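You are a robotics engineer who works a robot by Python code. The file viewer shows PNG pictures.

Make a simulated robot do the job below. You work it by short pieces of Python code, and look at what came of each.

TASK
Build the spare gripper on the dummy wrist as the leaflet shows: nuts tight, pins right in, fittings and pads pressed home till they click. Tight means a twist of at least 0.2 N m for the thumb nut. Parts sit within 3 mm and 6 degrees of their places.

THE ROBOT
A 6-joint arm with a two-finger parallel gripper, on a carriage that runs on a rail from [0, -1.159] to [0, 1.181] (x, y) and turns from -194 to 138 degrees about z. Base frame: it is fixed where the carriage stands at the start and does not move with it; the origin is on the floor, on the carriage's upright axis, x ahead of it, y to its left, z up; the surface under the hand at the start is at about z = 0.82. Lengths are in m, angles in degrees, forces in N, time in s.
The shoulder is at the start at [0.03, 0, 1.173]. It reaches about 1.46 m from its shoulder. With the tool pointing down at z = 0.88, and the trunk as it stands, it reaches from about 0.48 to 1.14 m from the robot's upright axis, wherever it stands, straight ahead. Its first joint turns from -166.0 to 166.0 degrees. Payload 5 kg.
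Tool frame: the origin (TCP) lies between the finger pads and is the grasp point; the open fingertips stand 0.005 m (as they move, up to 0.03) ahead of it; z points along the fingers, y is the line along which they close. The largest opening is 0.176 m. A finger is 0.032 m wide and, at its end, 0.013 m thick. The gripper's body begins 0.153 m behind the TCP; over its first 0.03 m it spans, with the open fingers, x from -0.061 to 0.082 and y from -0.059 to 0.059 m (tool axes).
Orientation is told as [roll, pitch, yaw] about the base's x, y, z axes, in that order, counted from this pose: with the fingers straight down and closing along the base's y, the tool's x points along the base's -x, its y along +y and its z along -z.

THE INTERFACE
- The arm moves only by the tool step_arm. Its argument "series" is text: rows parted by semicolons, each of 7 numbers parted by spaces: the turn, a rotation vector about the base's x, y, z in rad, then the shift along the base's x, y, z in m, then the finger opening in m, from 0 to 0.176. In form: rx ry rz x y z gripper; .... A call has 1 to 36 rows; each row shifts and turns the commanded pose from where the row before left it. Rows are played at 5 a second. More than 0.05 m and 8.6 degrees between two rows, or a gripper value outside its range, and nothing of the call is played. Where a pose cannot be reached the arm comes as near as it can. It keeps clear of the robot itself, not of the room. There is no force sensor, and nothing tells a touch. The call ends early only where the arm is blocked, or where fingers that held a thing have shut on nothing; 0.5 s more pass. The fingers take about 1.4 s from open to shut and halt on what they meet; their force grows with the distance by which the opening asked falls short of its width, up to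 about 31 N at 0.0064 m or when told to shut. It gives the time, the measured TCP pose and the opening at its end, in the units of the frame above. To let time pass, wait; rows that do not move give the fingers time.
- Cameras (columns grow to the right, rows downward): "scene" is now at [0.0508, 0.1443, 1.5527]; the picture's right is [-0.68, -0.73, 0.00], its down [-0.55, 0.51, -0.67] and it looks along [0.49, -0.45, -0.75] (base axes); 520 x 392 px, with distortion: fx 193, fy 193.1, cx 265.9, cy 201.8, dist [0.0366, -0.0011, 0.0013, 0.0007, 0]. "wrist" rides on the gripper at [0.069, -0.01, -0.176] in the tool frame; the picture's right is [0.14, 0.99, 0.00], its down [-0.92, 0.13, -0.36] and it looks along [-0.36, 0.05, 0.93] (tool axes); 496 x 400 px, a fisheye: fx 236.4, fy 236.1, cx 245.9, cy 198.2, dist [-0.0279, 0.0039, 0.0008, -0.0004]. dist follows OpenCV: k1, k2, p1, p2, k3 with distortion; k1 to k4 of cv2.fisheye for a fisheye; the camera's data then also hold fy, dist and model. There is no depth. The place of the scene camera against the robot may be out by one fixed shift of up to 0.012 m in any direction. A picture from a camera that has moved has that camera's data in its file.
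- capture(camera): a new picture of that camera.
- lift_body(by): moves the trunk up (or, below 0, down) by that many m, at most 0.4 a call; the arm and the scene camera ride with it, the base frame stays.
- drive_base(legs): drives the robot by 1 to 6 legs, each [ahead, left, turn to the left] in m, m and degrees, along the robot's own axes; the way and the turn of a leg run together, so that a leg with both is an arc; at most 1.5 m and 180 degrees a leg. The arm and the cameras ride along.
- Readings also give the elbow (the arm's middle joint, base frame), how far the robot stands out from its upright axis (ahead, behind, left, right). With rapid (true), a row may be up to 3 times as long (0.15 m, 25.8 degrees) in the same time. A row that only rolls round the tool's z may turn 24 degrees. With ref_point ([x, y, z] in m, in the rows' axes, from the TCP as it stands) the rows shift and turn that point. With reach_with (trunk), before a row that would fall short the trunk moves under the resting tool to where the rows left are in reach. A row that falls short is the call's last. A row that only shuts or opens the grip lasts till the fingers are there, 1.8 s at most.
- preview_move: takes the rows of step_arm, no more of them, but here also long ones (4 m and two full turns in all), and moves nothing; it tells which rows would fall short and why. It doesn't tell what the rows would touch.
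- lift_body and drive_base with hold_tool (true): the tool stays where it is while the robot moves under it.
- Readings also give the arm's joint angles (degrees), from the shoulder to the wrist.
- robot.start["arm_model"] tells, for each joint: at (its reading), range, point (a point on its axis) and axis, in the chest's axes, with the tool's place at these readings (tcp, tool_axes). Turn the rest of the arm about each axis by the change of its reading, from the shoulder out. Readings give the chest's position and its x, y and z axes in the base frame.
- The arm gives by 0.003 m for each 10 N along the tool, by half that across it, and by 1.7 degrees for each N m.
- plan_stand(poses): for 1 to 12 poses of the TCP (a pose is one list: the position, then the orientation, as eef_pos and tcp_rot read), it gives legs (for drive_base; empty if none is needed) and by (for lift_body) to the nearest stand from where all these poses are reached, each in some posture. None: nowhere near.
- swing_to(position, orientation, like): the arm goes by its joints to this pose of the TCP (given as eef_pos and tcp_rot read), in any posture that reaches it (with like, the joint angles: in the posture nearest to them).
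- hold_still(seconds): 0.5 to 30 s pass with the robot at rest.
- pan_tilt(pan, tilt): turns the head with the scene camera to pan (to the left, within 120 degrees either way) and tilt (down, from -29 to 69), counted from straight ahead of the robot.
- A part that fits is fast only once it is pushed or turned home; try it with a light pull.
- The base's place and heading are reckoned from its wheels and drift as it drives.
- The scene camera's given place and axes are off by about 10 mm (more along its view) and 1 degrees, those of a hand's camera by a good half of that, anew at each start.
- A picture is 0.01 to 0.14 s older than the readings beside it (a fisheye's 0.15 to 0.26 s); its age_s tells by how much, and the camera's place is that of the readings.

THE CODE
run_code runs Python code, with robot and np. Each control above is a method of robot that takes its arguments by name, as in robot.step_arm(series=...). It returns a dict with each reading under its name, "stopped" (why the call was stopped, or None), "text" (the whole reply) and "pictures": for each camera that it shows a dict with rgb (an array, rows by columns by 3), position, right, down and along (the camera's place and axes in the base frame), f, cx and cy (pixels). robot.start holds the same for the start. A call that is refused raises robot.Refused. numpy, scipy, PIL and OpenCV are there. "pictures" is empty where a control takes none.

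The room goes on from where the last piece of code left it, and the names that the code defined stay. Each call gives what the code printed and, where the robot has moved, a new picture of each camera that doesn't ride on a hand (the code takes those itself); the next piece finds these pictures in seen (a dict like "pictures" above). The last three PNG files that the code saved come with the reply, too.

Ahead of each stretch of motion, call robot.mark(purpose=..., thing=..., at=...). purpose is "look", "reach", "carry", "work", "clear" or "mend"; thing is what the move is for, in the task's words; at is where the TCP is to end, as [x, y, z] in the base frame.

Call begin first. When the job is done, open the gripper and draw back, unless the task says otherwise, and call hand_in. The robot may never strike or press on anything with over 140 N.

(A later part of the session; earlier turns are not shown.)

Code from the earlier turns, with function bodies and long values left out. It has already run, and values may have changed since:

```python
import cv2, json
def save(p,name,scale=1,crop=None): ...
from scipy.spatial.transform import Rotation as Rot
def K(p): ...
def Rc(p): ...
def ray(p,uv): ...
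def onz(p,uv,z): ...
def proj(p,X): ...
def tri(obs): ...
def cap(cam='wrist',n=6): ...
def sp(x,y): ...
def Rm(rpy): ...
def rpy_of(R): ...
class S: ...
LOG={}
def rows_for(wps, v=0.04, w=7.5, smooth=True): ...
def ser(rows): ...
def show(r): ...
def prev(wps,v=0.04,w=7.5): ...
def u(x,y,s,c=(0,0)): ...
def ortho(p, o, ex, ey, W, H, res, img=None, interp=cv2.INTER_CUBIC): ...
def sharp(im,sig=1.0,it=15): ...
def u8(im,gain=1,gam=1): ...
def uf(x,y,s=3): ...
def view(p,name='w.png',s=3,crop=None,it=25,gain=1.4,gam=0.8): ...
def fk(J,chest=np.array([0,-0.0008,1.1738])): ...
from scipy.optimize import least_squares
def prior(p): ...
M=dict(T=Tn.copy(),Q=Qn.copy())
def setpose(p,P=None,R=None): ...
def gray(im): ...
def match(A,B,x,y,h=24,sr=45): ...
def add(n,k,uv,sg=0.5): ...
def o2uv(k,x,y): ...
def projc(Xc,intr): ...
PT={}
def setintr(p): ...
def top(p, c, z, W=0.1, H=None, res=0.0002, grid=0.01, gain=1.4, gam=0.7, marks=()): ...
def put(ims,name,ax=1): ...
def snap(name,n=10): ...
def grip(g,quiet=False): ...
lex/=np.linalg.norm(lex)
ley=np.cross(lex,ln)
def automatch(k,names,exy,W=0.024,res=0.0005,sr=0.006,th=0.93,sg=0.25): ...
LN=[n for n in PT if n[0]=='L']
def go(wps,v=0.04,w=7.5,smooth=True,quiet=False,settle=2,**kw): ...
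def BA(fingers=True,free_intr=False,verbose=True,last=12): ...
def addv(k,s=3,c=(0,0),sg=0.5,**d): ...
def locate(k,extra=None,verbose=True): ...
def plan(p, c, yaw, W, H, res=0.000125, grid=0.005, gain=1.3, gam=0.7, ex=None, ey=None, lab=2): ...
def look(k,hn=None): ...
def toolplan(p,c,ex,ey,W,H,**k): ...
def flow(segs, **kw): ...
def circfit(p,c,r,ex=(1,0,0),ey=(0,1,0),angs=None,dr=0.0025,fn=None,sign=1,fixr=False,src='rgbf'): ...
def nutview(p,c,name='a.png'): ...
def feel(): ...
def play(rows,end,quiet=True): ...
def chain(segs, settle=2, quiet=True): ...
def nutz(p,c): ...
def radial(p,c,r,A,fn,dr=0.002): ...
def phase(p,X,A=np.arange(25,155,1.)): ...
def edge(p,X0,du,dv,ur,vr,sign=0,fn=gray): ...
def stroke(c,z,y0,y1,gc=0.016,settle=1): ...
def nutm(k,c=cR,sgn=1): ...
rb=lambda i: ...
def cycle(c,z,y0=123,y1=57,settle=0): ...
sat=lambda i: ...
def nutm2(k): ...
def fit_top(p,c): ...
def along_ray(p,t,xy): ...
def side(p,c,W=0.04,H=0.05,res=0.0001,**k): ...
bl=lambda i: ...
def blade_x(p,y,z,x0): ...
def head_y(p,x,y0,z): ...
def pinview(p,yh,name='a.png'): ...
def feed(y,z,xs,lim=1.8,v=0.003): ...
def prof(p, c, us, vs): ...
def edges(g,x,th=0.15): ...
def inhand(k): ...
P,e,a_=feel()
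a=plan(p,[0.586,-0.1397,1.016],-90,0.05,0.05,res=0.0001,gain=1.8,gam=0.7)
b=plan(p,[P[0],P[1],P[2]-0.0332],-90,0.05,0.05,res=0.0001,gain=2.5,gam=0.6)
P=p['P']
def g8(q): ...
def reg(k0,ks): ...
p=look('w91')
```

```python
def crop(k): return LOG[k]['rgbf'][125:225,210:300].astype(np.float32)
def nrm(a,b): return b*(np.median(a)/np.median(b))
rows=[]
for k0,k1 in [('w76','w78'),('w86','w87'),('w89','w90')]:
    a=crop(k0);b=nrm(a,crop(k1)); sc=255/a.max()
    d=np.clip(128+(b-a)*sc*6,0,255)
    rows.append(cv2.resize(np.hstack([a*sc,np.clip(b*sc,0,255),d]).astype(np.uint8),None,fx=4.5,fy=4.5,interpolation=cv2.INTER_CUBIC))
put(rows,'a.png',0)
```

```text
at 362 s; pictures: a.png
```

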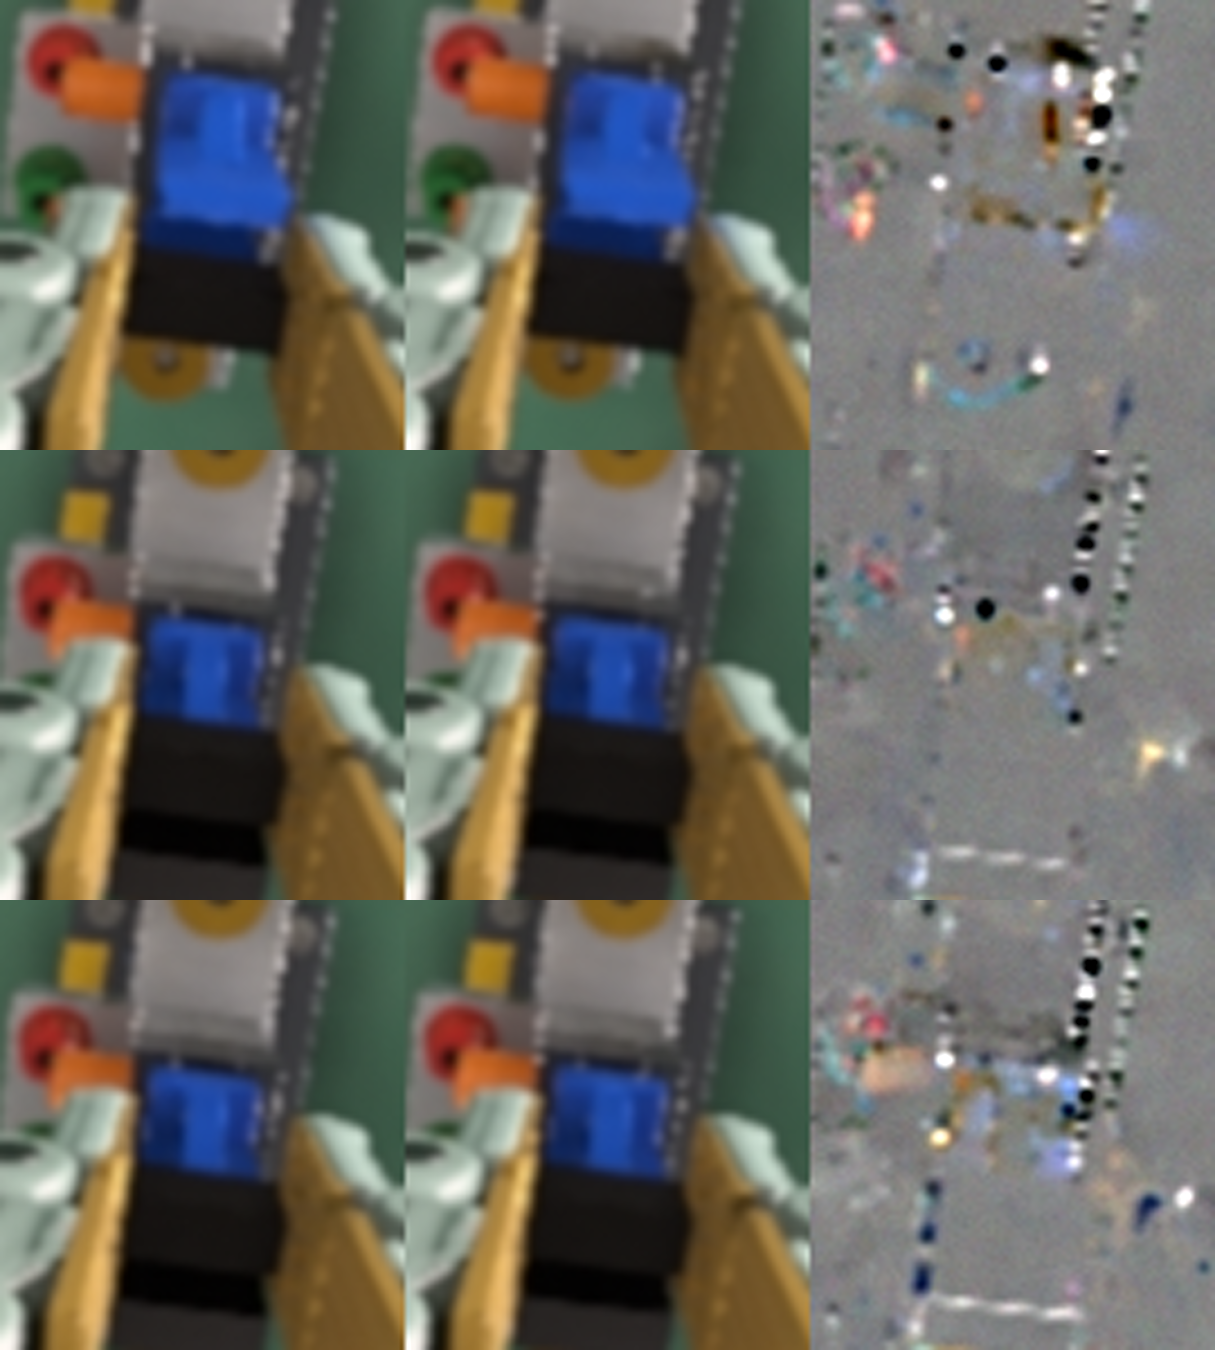

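```python
r=go([([0.5849,-0.1262,1.0340],None,None)],v=0.004,smooth=False,settle=2)
p=look('w92'); reg('w86',['w90','w92'])
```

```text
t 362.4 pos [0.5847, -0.1253, 1.0341] rot [0.1, 0.2, -90.1] gap 0.0295 err_mm [-0.2  0.9  0.1] stopped None J [12.9, 23.0, 0.0, 127.0, 0.3, 29.9, 76.8]
['s3', 'hole1', 'hole2', 'wheel']
w92 33 pts d [ 0.28 -0.16 -0.16 -0.1  -0.02  0.01] rms 0.14 P [ 0.586  -0.1261  1.0349] P-cmd [1.1 0.1 0.9] rpy [  0.12   0.03 -90.02]
w90 152 [-0.14  0.14  1.23  0.02 -0.14 -0.02] z 1.0330 err -0.5 three [ 1.6 -0.3  1.3] med 0.02
w92 152 [ 0.    0.09  3.29  0.02 -0.14 -0.01] z 1.0351 err 1.1 three [0.1 0.8 2.3] med 0.02
at 362 s; pictures: scene
```

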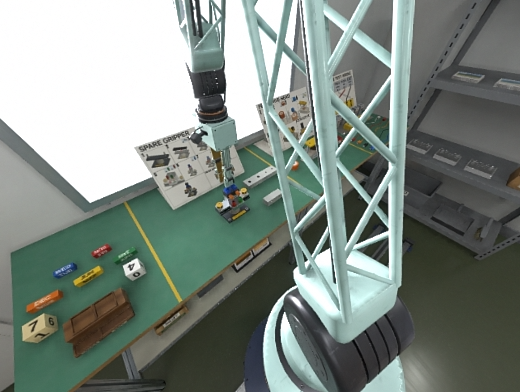

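```python
robot.mark(purpose='work',thing='pad',at=[0.5849,-0.1262,1.0316])
r=go([([0.5849,-0.1262,1.070],None,None)],v=0.01,settle=3)
p=look('w93');P=p['P']
a=plan(p,[0.586,-0.1397,1.016],-90,0.05,0.05,res=0.0001,gain=1.8,gam=0.7)
b=plan(p,[P[0],P[1],P[2]-0.0332],-90,0.05,0.05,res=0.0001,gain=2.5,gam=0.6)
put([a,b],'a.png',1); inhand('w93'); print(p.get('age_s'))
```

```text
t 364.1 pos [0.5852, -0.1271, 1.0706] rot [0.1, 0.2, -90.1] gap 0.0295 err_mm [ 0.3 -0.9  0.6] stopped None J [12.9, 20.2, 0.0, 125.5, 0.3, 34.2, 76.9]
['s3', 'hole1', 'hole2', 'wheel']
w93 36 pts d [ 0.23  0.59 -0.28 -0.03  0.03  0.12] rms 0.14 P [ 0.5854 -0.1265  1.0704] P-cmd [ 0.5 -0.3  0.4] rpy [  0.05   0.11 -89.91]
w93 [ 0.5854 -0.1265  1.0704] [(-1.8, 1.0), (5.6, 0.1), (18.0, 0.39), (20.8, 0.74)]
  base [(-10.2, 0.39), (-4.2, 0.78), (-2.1, 0.51), (-1.0, 0.49), (3.1, 1.0)]
0.235
at 364 s; pictures: scene, a.png
```

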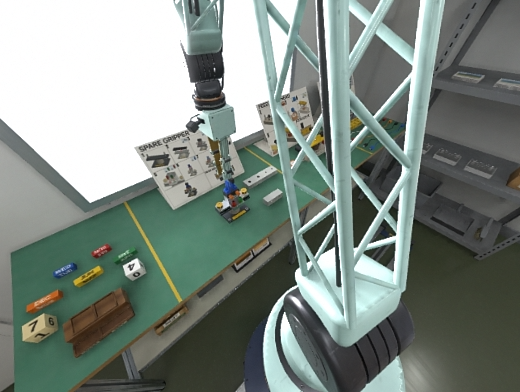

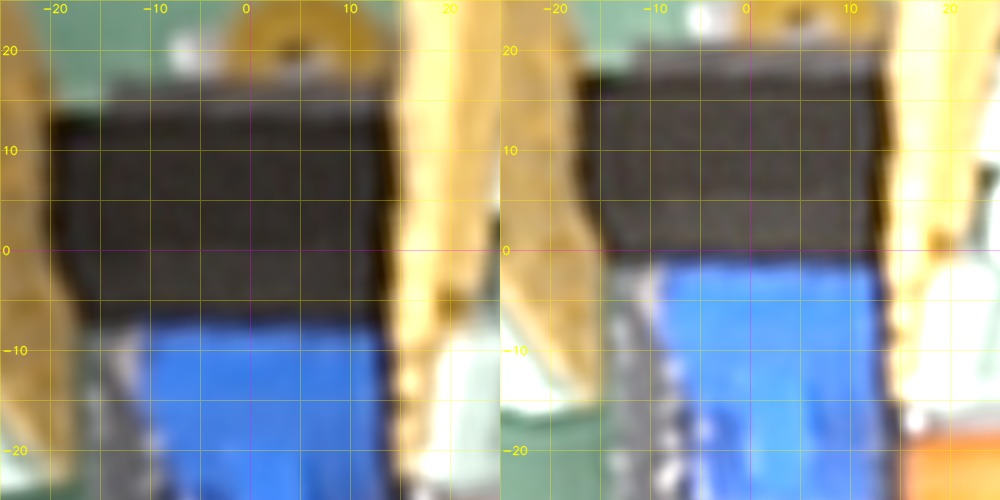

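```python
r=chain([([([0.5851,-0.1263,1.053],None,None)],0.006,7.5,False),([([0.5851,-0.1263,1.043],None,None)],0.0025,7.5,False)],settle=0,quiet=False)
P,e,a_=feel()
if e[2]<2.4:
    r=go([([0.5851,-0.1263,1.0255],None,None)],v=0.002,smooth=False,settle=3)
    feel()
p=look('w94'); reg('w86',['w94']); inhand('w94')
```

```text
t 365.9 pos [0.5853, -0.1268, 1.0438] rot [0.1, 0.2, -90.1] gap 0.0295 err_mm [ 0.2 -0.5  0.8] stopped None J [12.9, 22.3, 0.0, 126.7, 0.3, 30.9, 76.8]
  P [ 0.5858 -0.1266  1.0444] err [ 0.7 -0.3  1.4] rot err [ 0.15 -0.08 -0.03] gap 0.0295
t 368.3 pos [0.586, -0.1268, 1.0324] rot [0.0, 0.2, -90.1] gap 0.0295 err_mm [ 0.9 -0.5  6.9] stopped None J [12.9, 23.3, 0.0, 127.1, 0.2, 29.5, 76.9]
  P [ 0.586  -0.1268  1.0323] err [ 0.9 -0.5  6.8] rot err [ 0.11 -0.02 -0.01] gap 0.0295
['s3', 'hole1', 'hole2', 'wheel']
w94 31 pts d [-0.11  0.35 -0.43 -0.06  0.03  0.03] rms 0.15 P [ 0.5859 -0.1265  1.0318] P-cmd [ 0.8 -0.2  6.3] rpy [ -0.01   0.05 -89.98]
w94 152 [-0.13  0.07 -0.04 -0.02 -0.07 -0.01] z 1.0318 err 6.3 three [6.9 6.1 7.3] med 0.01
w94 [ 0.5859 -0.1265  1.0318] [(-1.8, 0.89), (5.2, 0.12), (18.2, 0.37)]
  base [(-11.2, 0.53), (-5.1, 0.72), (-0.6, 0.71), (3.0, 1.0)]
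at 368 s; pictures: scene
```

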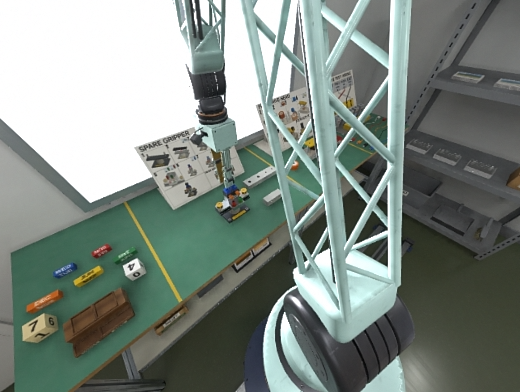

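```python
r=chain([([([0.5851,-0.1263,1.0303],None,None)],0.0025,7.5,False),([([0.5851,-0.1263,1.0331],None,None)],0.0007,7.5,False)],settle=4,quiet=False)
feel()
p=look('w95'); reg('w86',['w94','w95'])
```

```text
t 370.4 pos [0.5856, -0.1268, 1.0335] rot [0.1, 0.2, -90.1] gap 0.0295 err_mm [ 0.5 -0.5  0.4] stopped None J [12.9, 23.2, 0.0, 127.2, 0.3, 29.6, 76.8]
  P [ 0.5853 -0.1268  1.0331] err [ 0.2 -0.5 -0. ] rot err [ 0.14 -0.06 -0.02] gap 0.0295
['s3', 'hole1', 'hole2', 'wheel']
w95 32 pts d [ 0.27  0.39 -0.22 -0.06 -0.    0.05] rms 0.16 P [ 0.5855 -0.1264  1.0328] P-cmd [ 0.4 -0.1 -0.3] rpy [  0.06   0.08 -89.97]
w94 152 [-0.13  0.07 -0.04 -0.02 -0.07 -0.01] z 1.0318 err 6.3 three [6.9 6.1 7.3] med 0.01
w95 152 [-0.38  0.09  0.96  0.01 -0.12 -0.01] z 1.0328 err -0.3 three [ 0.4 -0.8  0.3] med 0.03
at 370 s; pictures: scene
```

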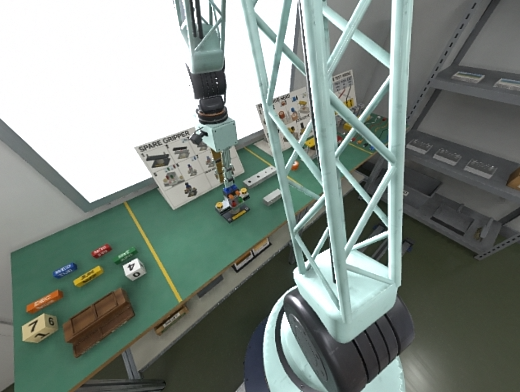

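```python
robot.mark(purpose='clear',thing='pad',at=[0.5851,-0.1263,1.0306])
r=chain([([([0.5851,-0.1263,1.0306],None,None)],0.0025,7.5,False),('g',0.040)],settle=1,quiet=False)
p=look('w96')
a=plan(p,[0.586,-0.1397,1.018],-90,0.05,0.06,res=0.0001,gain=2.2,gam=0.6)
robot.mark(purpose='reach',thing='pad',at=[0.585,-0.1535,1.032])
r=go([([0.585,-0.1535,1.032],None,None)],v=0.012,settle=3)
p=look('w97')
b=plan(p,[0.586,-0.1397,1.018],-90,0.05,0.06,res=0.0001,gain=2.2,gam=0.6)
put([a,b],'a.png',1)
for k in ['w94','w96','w97']:
    q=LOG[k]; im=ortho(q,[0.586,-0.1397,1.018],[-1,0,0],[0,1,0],0.04,0.06,0.0001,q['rgbf'])
    g2=im.mean(2)[::-1,100:300].mean(1); x=(np.arange(len(g2))-len(g2)/2+.5)*.1
    print(k,[(float(a),b) for a,b in edges(g2,x,0.05)])
```

```text
t 371.5 pos [0.585, -0.1266, 1.0321] rot [0.1, 0.2, -90.1] gap 0.0401 err_mm [-0.1 -0.3  1.5] stopped None J [12.9, 23.3, 0.0, 127.2, 0.3, 29.5, 76.8]
['s3', 'hole1', 'hole2', 'wheel']
w96 28 pts d [ 0.45  0.35 -0.47 -0.04  0.    0.08] rms 0.16 P [ 0.5855 -0.1265  1.0319] P-cmd [ 0.4 -0.2  1.3] rpy [  0.02   0.11 -89.96]
t 373.0 pos [0.5858, -0.1534, 1.0341] rot [0.1, 0.2, -90.1] gap 0.0401 err_mm [0.8 0.1 2.1] stopped None J [15.5, 23.6, 0.0, 126.2, 0.3, 30.1, 74.2]
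['s3', 'hole1', 'hole2', 'wheel']
w97 31 pts d [ 0.58  0.34 -0.98  0.01  0.02  0.03] rms 0.14 P [ 0.5866 -0.1535  1.0333] P-cmd [ 1.6 -0.   1.3] rpy [  0.08   0.14 -89.98]
w94 [(-28.2, 0.19), (-21.5, 1.0), (-15.0, 0.12), (-3.4, 0.43), (4.8, 0.83), (16.2, 0.95)]
w96 [(-28.2, 0.1), (-25.6, 0.08), (-21.6, 1.0), (-15.4, 0.05), (-3.4, 0.57), (4.9, 0.79), (16.4, 0.93)]
w97 [(-29.6, 0.06), (-28.2, 0.12), (-26.6, 0.1), (-23.8, 0.22), (-21.8, 0.16), (-18.8, 0.69), (-15.0, 0.05), (-3.6, 0.16), (-0.8, 0.4), (4.4, 0.14), (16.0, 1.0), (19.2, 0.14), (21.7, 0.07), (23.4, 0.08), (25.4, 0.13), (28.2, 0.11)]
at 373 s; pictures: scene, a.png
```

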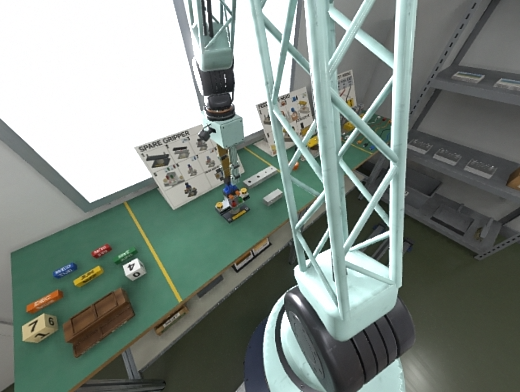

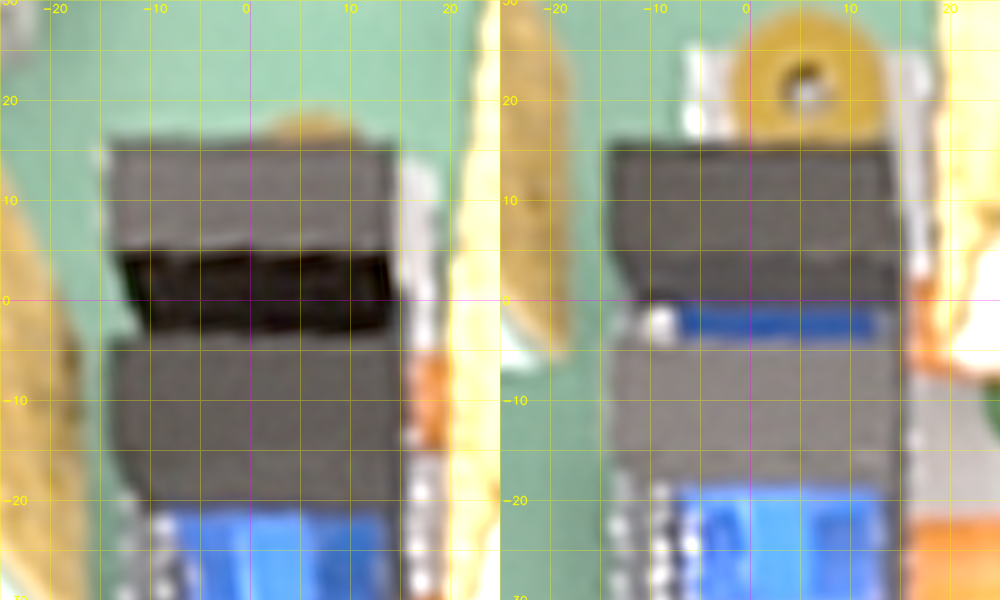

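```python
r=chain([([([0.5845,-0.1535,1.032],None,None)],0.0025,7.5,False),('g',0.018)],settle=2,quiet=False)
p=look('w98')
robot.mark(purpose='work',thing='pad',at=[0.5845,-0.1535,1.0343])
r=chain([([([0.5845,-0.1535,1.0343],None,None)],0.0007,7.5,False)],settle=4,quiet=False)
p=look('w99'); reg('w98',['w97','w99'])
for k in ['w97','w98','w99']:
    q=LOG[k]; im=ortho(q,[0.586,-0.1397,1.018],[-1,0,0],[0,1,0],0.04,0.06,0.0001,q['rgbf'])
    g2=im.mean(2)[::-1,100:300].mean(1); x=(np.arange(len(g2))-len(g2)/2+.5)*.1
    print(k,[(float(a),b) for a,b in edges(g2,x,0.1)])
put([plan(LOG[k],[0.586,-0.1397,1.018],-90,0.05,0.06,res=0.0001,gain=2.2,gam=0.6) for k in ['w98','w99']],'a.png',1)
```

```text
t 374.3 pos [0.5857, -0.1533, 1.0342] rot [0.1, 0.2, -90.0] gap 0.0295 err_mm [1.2 0.2 2.2] stopped None J [15.5, 23.6, 0.0, 126.2, 0.3, 30.1, 74.2]
['s3', 'hole1', 'hole2', 'wheel']
w98 32 pts d [ 0.38  0.15 -0.85 -0.04  0.03  0.04] rms 0.17 P [ 0.5864 -0.1537  1.0335] P-cmd [ 1.9 -0.2  1.5] rpy [  0.06   0.09 -89.95]
t 376.0 pos [0.5849, -0.1542, 1.0346] rot [0.2, 0.2, -90.0] gap 0.0295 err_mm [ 0.4 -0.7  0.3] stopped None J [15.5, 23.4, 0.0, 126.4, 0.3, 30.0, 74.1]
['hole1', 'hole2', 'wheel']
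w99 31 pts d [ 0.22 -0.02 -0.55 -0.04  0.03  0.02] rms 0.12 P [ 0.5857 -0.1538  1.0344] P-cmd [ 1.2 -0.3  0.1] rpy [  0.17   0.09 -89.9 ]
w97 149 [ 0.14 -0.13 -0.19  0.11 -0.04  0.01] z 1.0333 err 1.3 three [2.1 2.7 2.1] med 0.01
w99 149 [-0.76  0.03  0.78 -0.01 -0.15  0.01] z 1.0343 err -0.0 three [0.3 0.8 0.9] med 0.02
w97 [(-28.2, 0.12), (-26.6, 0.1), (-23.8, 0.22), (-21.8, 0.16), (-18.8, 0.69), (-3.6, 0.16), (-0.8, 0.4), (4.4, 0.14), (16.0, 1.0), (19.2, 0.14), (25.4, 0.13), (28.2, 0.11)]
w98 [(-29.0, 0.15), (-23.0, 0.18), (-21.0, 0.12), (-18.8, 0.6), (-3.4, 0.18), (-0.8, 0.32), (16.0, 1.0), (21.8, 0.11), (25.8, 0.14)]
w99 [(-26.0, 0.13), (-18.6, 0.53), (-3.2, 0.13), (-0.2, 0.37), (16.4, 1.0), (21.0, 0.19), (25.5, 0.14)]
at 376 s; pictures: scene, a.png
```

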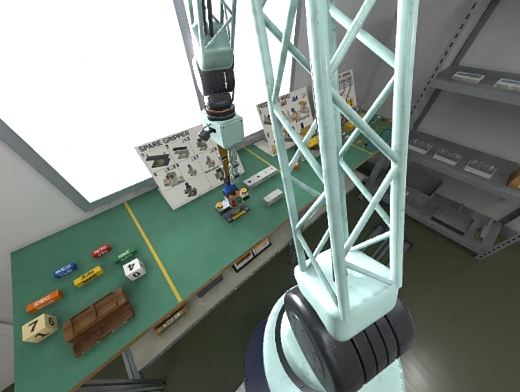

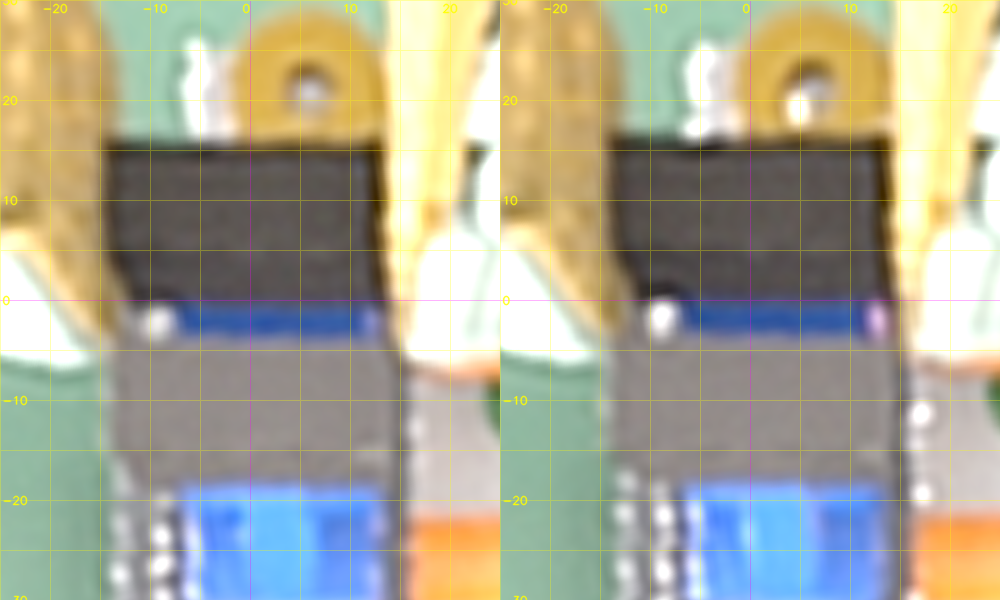

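```python
robot.mark(purpose='work',thing='pad',at=[0.5847,-0.1533,1.033])
r=chain([([([0.5847,-0.1533,1.0268],None,None)],0.002,7.5,False)],settle=3,quiet=False)
p=look('w100'); reg('w98',['w99','w100'])
for k in ['w98','w99','w100']:
    q=LOG[k]; im=ortho(q,[0.586,-0.1397,1.018],[-1,0,0],[0,1,0],0.04,0.06,0.0001,q['rgbf'])
    g2=im.mean(2)[::-1,100:300].mean(1); x=(np.arange(len(g2))-len(g2)/2+.5)*.1
    print(k,[(float(a),b) for a,b in edges(g2,x,0.1)])
put([plan(LOG[k],[0.586,-0.1397,1.018],-90,0.05,0.06,res=0.0001,gain=2.2,gam=0.6) for k in ['w99','w100']],'a.png',1)
```

```text
t 377.5 pos [0.5861, -0.1535, 1.0341] rot [0.2, 0.2, -90.0] gap 0.0295 err_mm [ 1.4 -0.2  7.3] stopped None J [15.5, 23.6, 0.0, 126.3, 0.3, 30.0, 74.1]
['s3', 'hole1', 'hole2', 'wheel']
w100 32 pts d [ 0.11  0.   -0.47 -0.04  0.02 -0.02] rms 0.17 P [ 0.5859 -0.1536  1.0333] P-cmd [ 1.2 -0.3  6.5] rpy [  0.15   0.08 -89.95]
w99 149 [-0.76  0.03  0.78 -0.01 -0.15  0.01] z 1.0343 err -0.0 three [0.3 0.8 0.9] med 0.02
w100 149 [-0.66  0.02 -0.17  0.01 -0.12  0.  ] z 1.0333 err 6.5 three [7.3 6.9 6.9] med 0.01
w98 [(-29.0, 0.15), (-23.0, 0.18), (-21.0, 0.12), (-18.8, 0.6), (-3.4, 0.18), (-0.8, 0.32), (16.0, 1.0), (21.8, 0.11), (25.8, 0.14)]
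w99 [(-26.0, 0.13), (-18.6, 0.53), (-3.2, 0.13), (-0.2, 0.37), (16.4, 1.0), (21.0, 0.19), (25.5, 0.14)]
w100 [(-27.8, 0.11), (-25.8, 0.15), (-18.8, 0.57), (-3.2, 0.19), (-0.8, 0.34), (15.8, 1.0), (19.2, 0.13)]
at 378 s; pictures: scene, a.png
```

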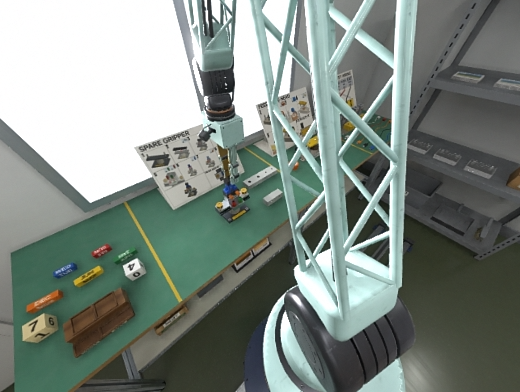

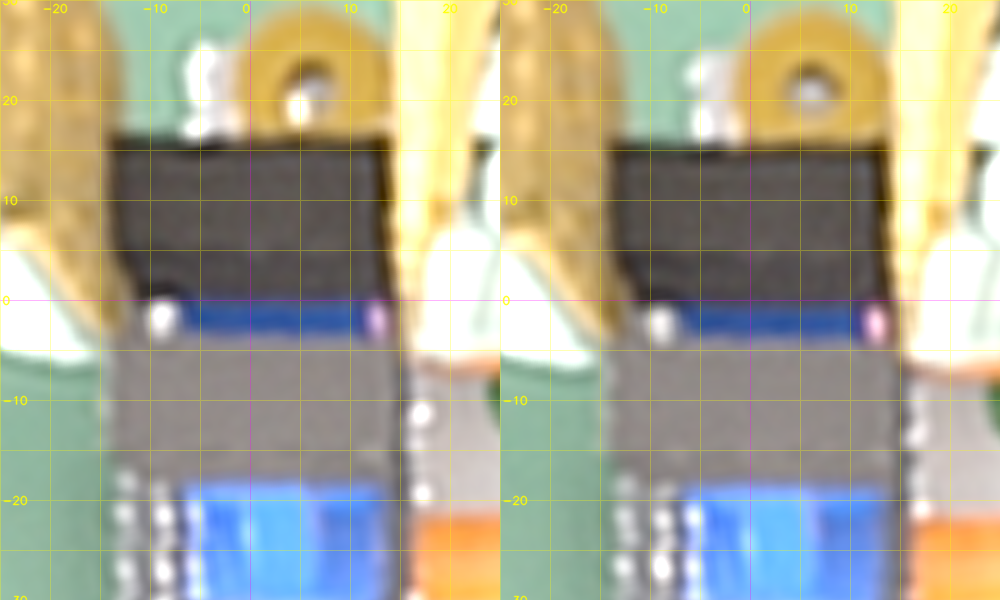

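```python
robot.mark(purpose='clear',thing='pad',at=[0.47,-0.18,1.10])
wps=[([0.5847,-0.1533,1.085],None,None),([0.47,-0.18,1.10],None,None)]
prev(wps)
r=chain([([([0.5847,-0.1533,1.0318],None,None)],0.0025,7.5,False),('g',0.06),(wps,0.025,7.5,True)],settle=3,quiet=False)
p=look('w101')
view(p,s=2)
uv=proj(p,[0.5857,-0.1397,0.92])[0]; print(uv)
view(p,name='w2.png',s=7,crop=(int(uv[0]-65),int(uv[1]-70),int(uv[0]+65),int(uv[1]+70)))
```

```text
every row is in reach
t 380.8 pos [0.4725, -0.1807, 1.1014] rot [-0.2, 0.0, -89.9] gap 0.0601 err_mm [ 2.5 -0.7  1.4] stopped None J [22.1, 11.9, 0.0, 134.4, -0.1, 33.8, 67.9]
['s3', 'hole1', 'wheel']
w101 28 pts d [ 0.7   0.06  0.25  0.02 -0.19  0.  ] rms 0.13 P [ 0.4721 -0.18    1.1014] P-cmd [2.1 0.  1.4] rpy [  0.04  -0.04 -89.92]
[330.1165 139.9134]
at 381 s; pictures: scene, w.png, w2.png
```

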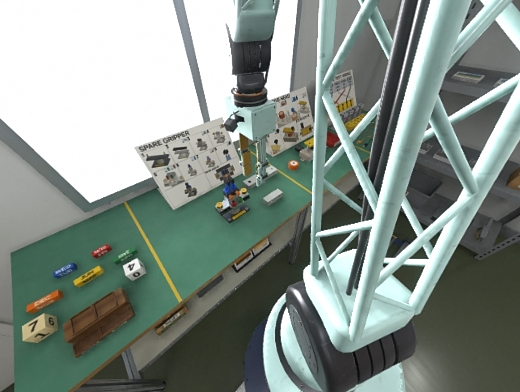

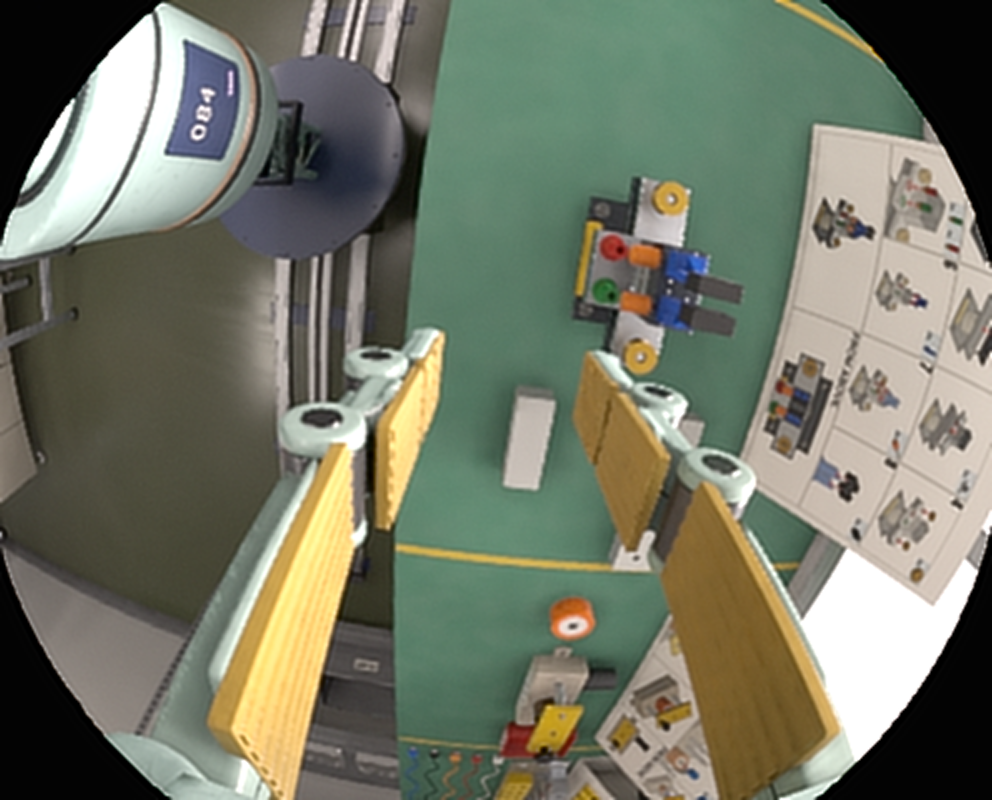

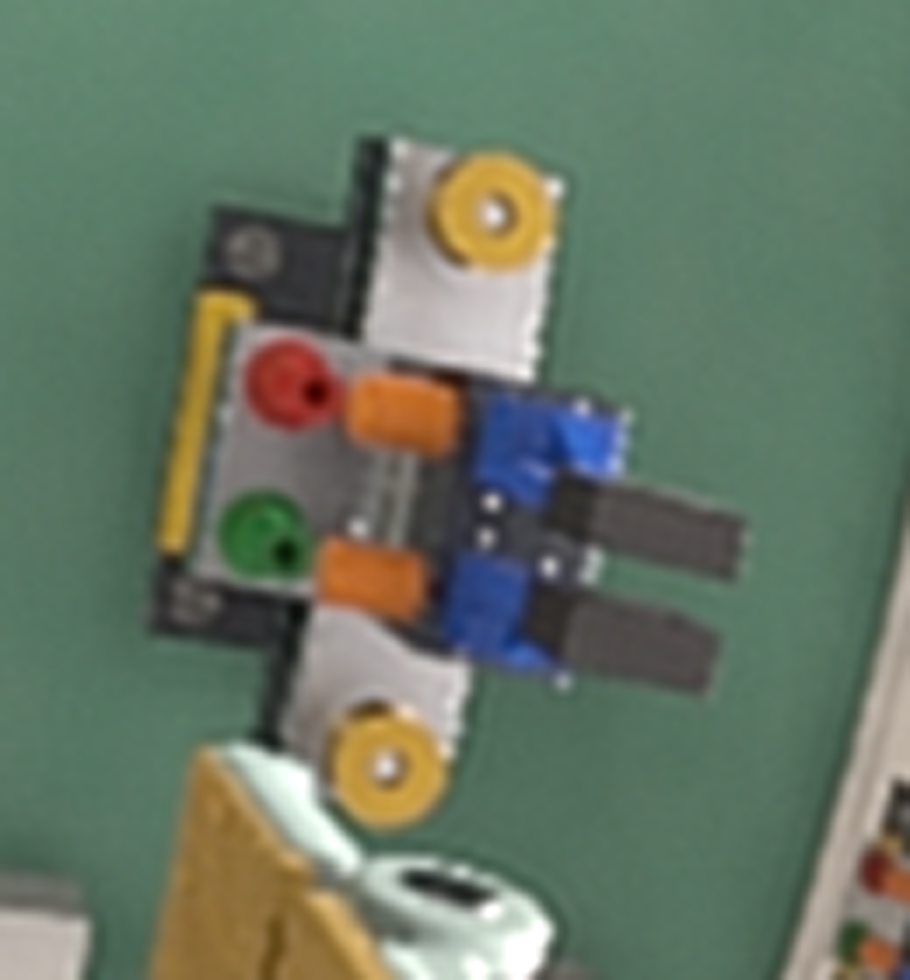

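```python
a=plan(p,[0.586,-0.1397,1.018],0,0.06,0.06,res=0.000125,gain=2.0,gam=0.6)
b=plan(p,[0.565,-0.1397,0.950],0,0.06,0.06,res=0.000125,gain=1.4,gam=0.8)
c=plan(p,[0.55,-0.1397,0.929],0,0.06,0.06,res=0.000125,gain=1.4,gam=0.8)
q=LOG['w72']
d=plan(LOG['w97'],[0.586,-0.1397,1.018],0,0.06,0.06,res=0.000125,gain=2.0,gam=0.6)
e=plan(q,[0.565,-0.1397,0.950],0,0.06,0.06,res=0.000125,gain=1.4,gam=0.8)
f=plan(q,[0.55,-0.1397,0.929],0,0.06,0.06,res=0.000125,gain=1.4,gam=0.8)
put([np.hstack([a,b,c]),np.hstack([d,e,f])],'a.png',0)
for k,q in LOG.items():
    if 'cmd' in q and k.startswith('w') and k[1:].isdigit() and 25<=int(k[1:])<=68:
        try:
            prior(q); print(k,np.round(q['cmd'],4),((q['P0']-q['cmd'])*1e3).round(1),np.round(q['rpy'],0))
        except Exception as ex: print(k,ex)
```

```text
w25 [ 0.5857 -0.2038  0.9305] [-0.3  0.7  4.1] [ 0. -0. 58.]
w26 [ 0.5008 -0.5508  0.885 ] [-0.  -0.1  1.7] [ -0.  -0. 118.]
w27 [ 0.5    -0.5498  0.851 ] [-0.8  1.   2.2] [ -0.  -0. 118.]
w28 [ 0.5853 -0.0763  0.948 ] [-0.5  0.7  2.3] [  0.   0. 122.]
w29 [ 0.5849 -0.0757  0.9325] [-0.8  0.7  2.7] [  0.  -0. 122.]
w30 [ 0.6315 -0.434   0.895 ] [-0.6  1.2 -0.1] [ 0. -0.  0.]
w31 [ 0.6333 -0.4339  0.866 ] [-1.1  1.  -0.3] [0. 0. 0.]
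w32 [ 0.6333 -0.4339  0.866 ] [-1.1  1.  -0.3] [ 0. -0.  0.]
w33 [ 0.538  -0.1575  0.961 ] [-0.2  1.1  0.3] [ 0. -0.  0.]
w34 [ 0.538  -0.1579  0.94  ] [0.5 0.6 4.7] [ 0. -0.  0.]
w35 [ 0.538  -0.1579  0.935 ] [0.3 0.9 6.3] [ 0. -1.  0.]
w36 [ 0.538  -0.1579  0.944 ] [ 0.1  1.2 -2.2] [ 0. -0.  0.]
w37 [ 0.7235 -0.514   0.895 ] [ 1.1  0.2 -0.3] [0. 0. 0.]
w38 [ 0.7228 -0.5143  0.866 ] [0.1 0.4 0.4] [ 0. -0.  0.]
w39 [ 0.7228 -0.5143  0.866 ] [0.1 0.4 0.2] [ 0. -0.  0.]
w40 [ 0.5412 -0.1237  0.96  ] [0.3 0.7 0.1] [0. 0. 0.]
w41 [ 0.541  -0.1237  0.9385] [0.2 1.1 6.1] [ 0. -0.  0.]
w42 [ 0.541  -0.1237  0.9468] [ 0.4  0.8 -2.4] [0. 0. 0.]
w43 [ 0.6745 -0.3028  0.945 ] [ 0.1 -0.3  0.1] [ 0.  0. 90.]
w44 [ 0.6746 -0.3028  0.905 ] [0.4 0.1 0.7] [ 0.  0. 90.]
w45 [ 0.6746 -0.3028  0.905 ] [0.4 0.1 0.6] [ 0.  0. 90.]
w46 [ 0.6746 -0.3028  0.96  ] [ 0.3 -0.6  1. ] [ 0.  0. 90.]
w47 [ 0.5852 -0.1552  1.044 ] [ 0.9 -0.9  0.6] [ 0.  0. 90.]
w48 [ 0.5852 -0.1548  1.032 ] [ 0.1 -0.1  0.8] [ 0.  0. 90.]
w49 [ 0.5852 -0.155   1.0155] [0.7 0.1 3.2] [ 0.  0. 90.]
w50 [ 0.6746 -0.3628  0.945 ] [-0.4  0.4  1.6] [ 0. -0. 90.]
w51 [ 0.6752 -0.3628  0.905 ] [ 0.2 -0.5  1.6] [ 0.  0. 90.]
w52 [ 0.6752 -0.3628  0.905 ] [ 0.3 -0.6  1.5] [ 0.  0. 90.]
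w53 [ 0.5855 -0.1244  1.044 ] [0.4 1.2 1.1] [ -0.  -0. -90.]
w54 [ 0.5849 -0.1259  1.017 ] [1.1 1.  3. ] [ -0.  -0. -90.]
w55 [ 0.482  -0.3003  0.895 ] [0.2 0.2 1. ] [ 0.  0. -0.]
w56 [ 0.482  -0.3012  0.863 ] [0.7 0.8 0.9] [ 0.  0. -0.]
w57 [ 0.482  -0.3012  0.863 ] [0.6 1.2 0.8] [ 0.  0. -0.]
w58 [ 0.437  -0.3012  0.863 ] [0.3 0.1 0.3] [ 0.  0. -0.]
w59 [ 0.5095 -0.1578  0.97  ] [1.  1.1 0.9] [ 0.  0. -0.]
w60 [ 0.538  -0.158   0.9699] [0.5 0.7 1.2] [-0.  0. -0.]
w61 [ 0.5535 -0.158   0.9699] [-2.6  0.7  1.1] [ 0.  0. -0.]
w62 [ 0.482  -0.3505  0.893 ] [-0.3  0.3 -0.1] [ 0.  0. -0.]
w63 [ 0.4823 -0.3496  0.8635] [-0.1 -0.7  1. ] [ 0.  0. -0.]
w64 [ 0.4823 -0.3496  0.8635] [ 0.  -0.7  0.9] [ 0.  0. -0.]
w65 [ 0.44   -0.3493  0.8635] [0.7 1.1 0.7] [0. 0. 0.]
w66 [ 0.5095 -0.1238  0.9702] [0.2 1.  0.2] [ 0. -0. -0.]
w67 [ 0.5533 -0.1241  0.9711] [-2.1  1.1  0.5] [ 0.  0. -0.]
w68 [ 0.4328 -0.3855  0.885 ] [0.9 0.6 0.1] [ -0.   0. -55.]
at 381 s; pictures: a.png
```

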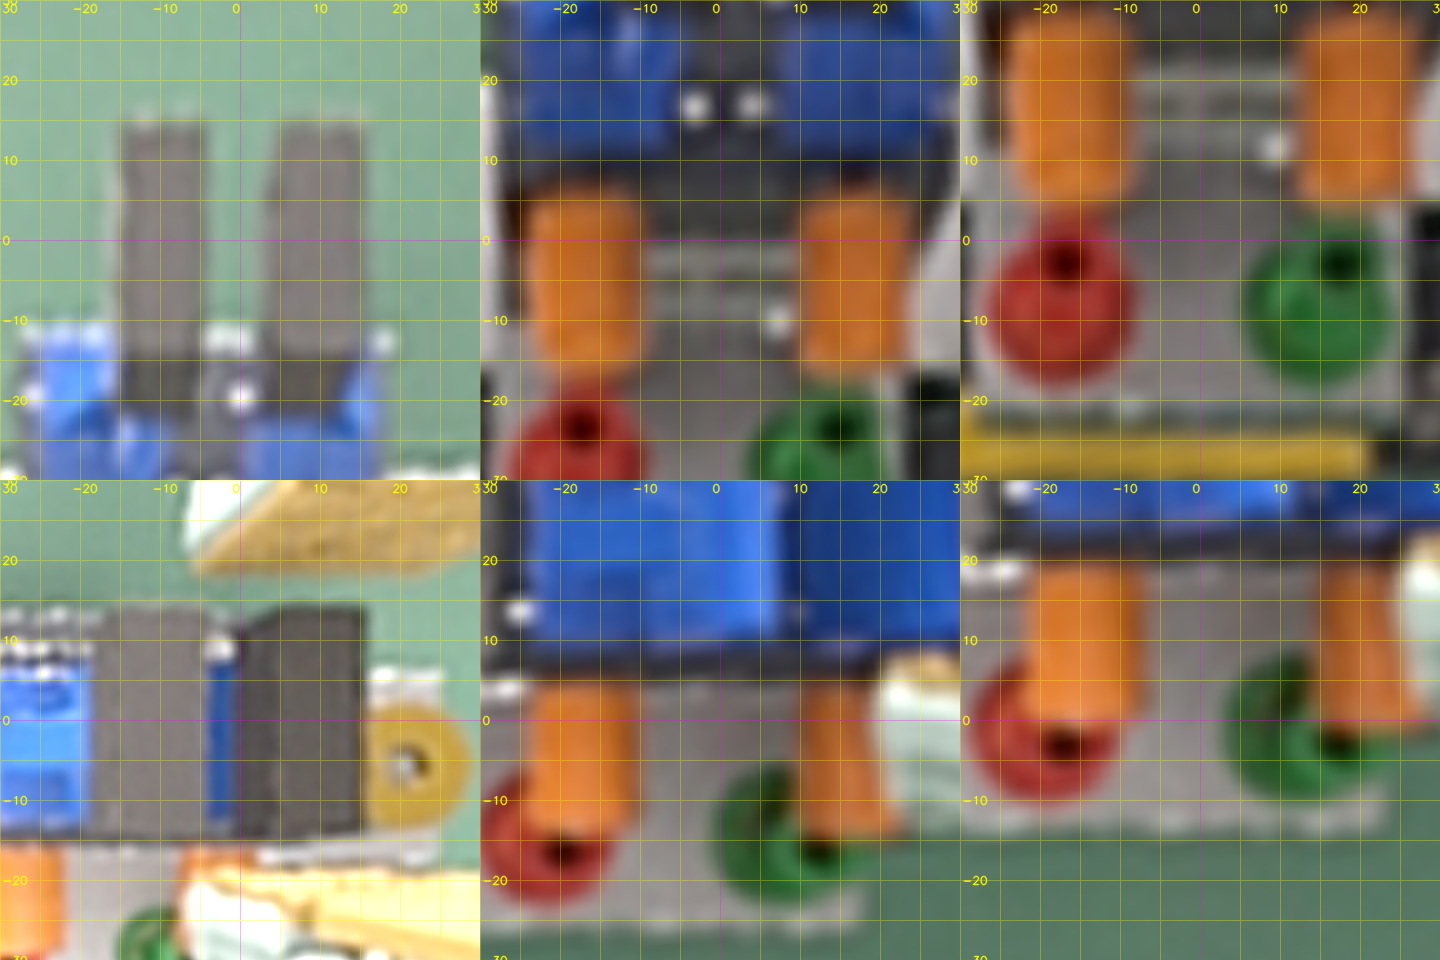

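Request:
hand_in()

```text
Handed in.
```

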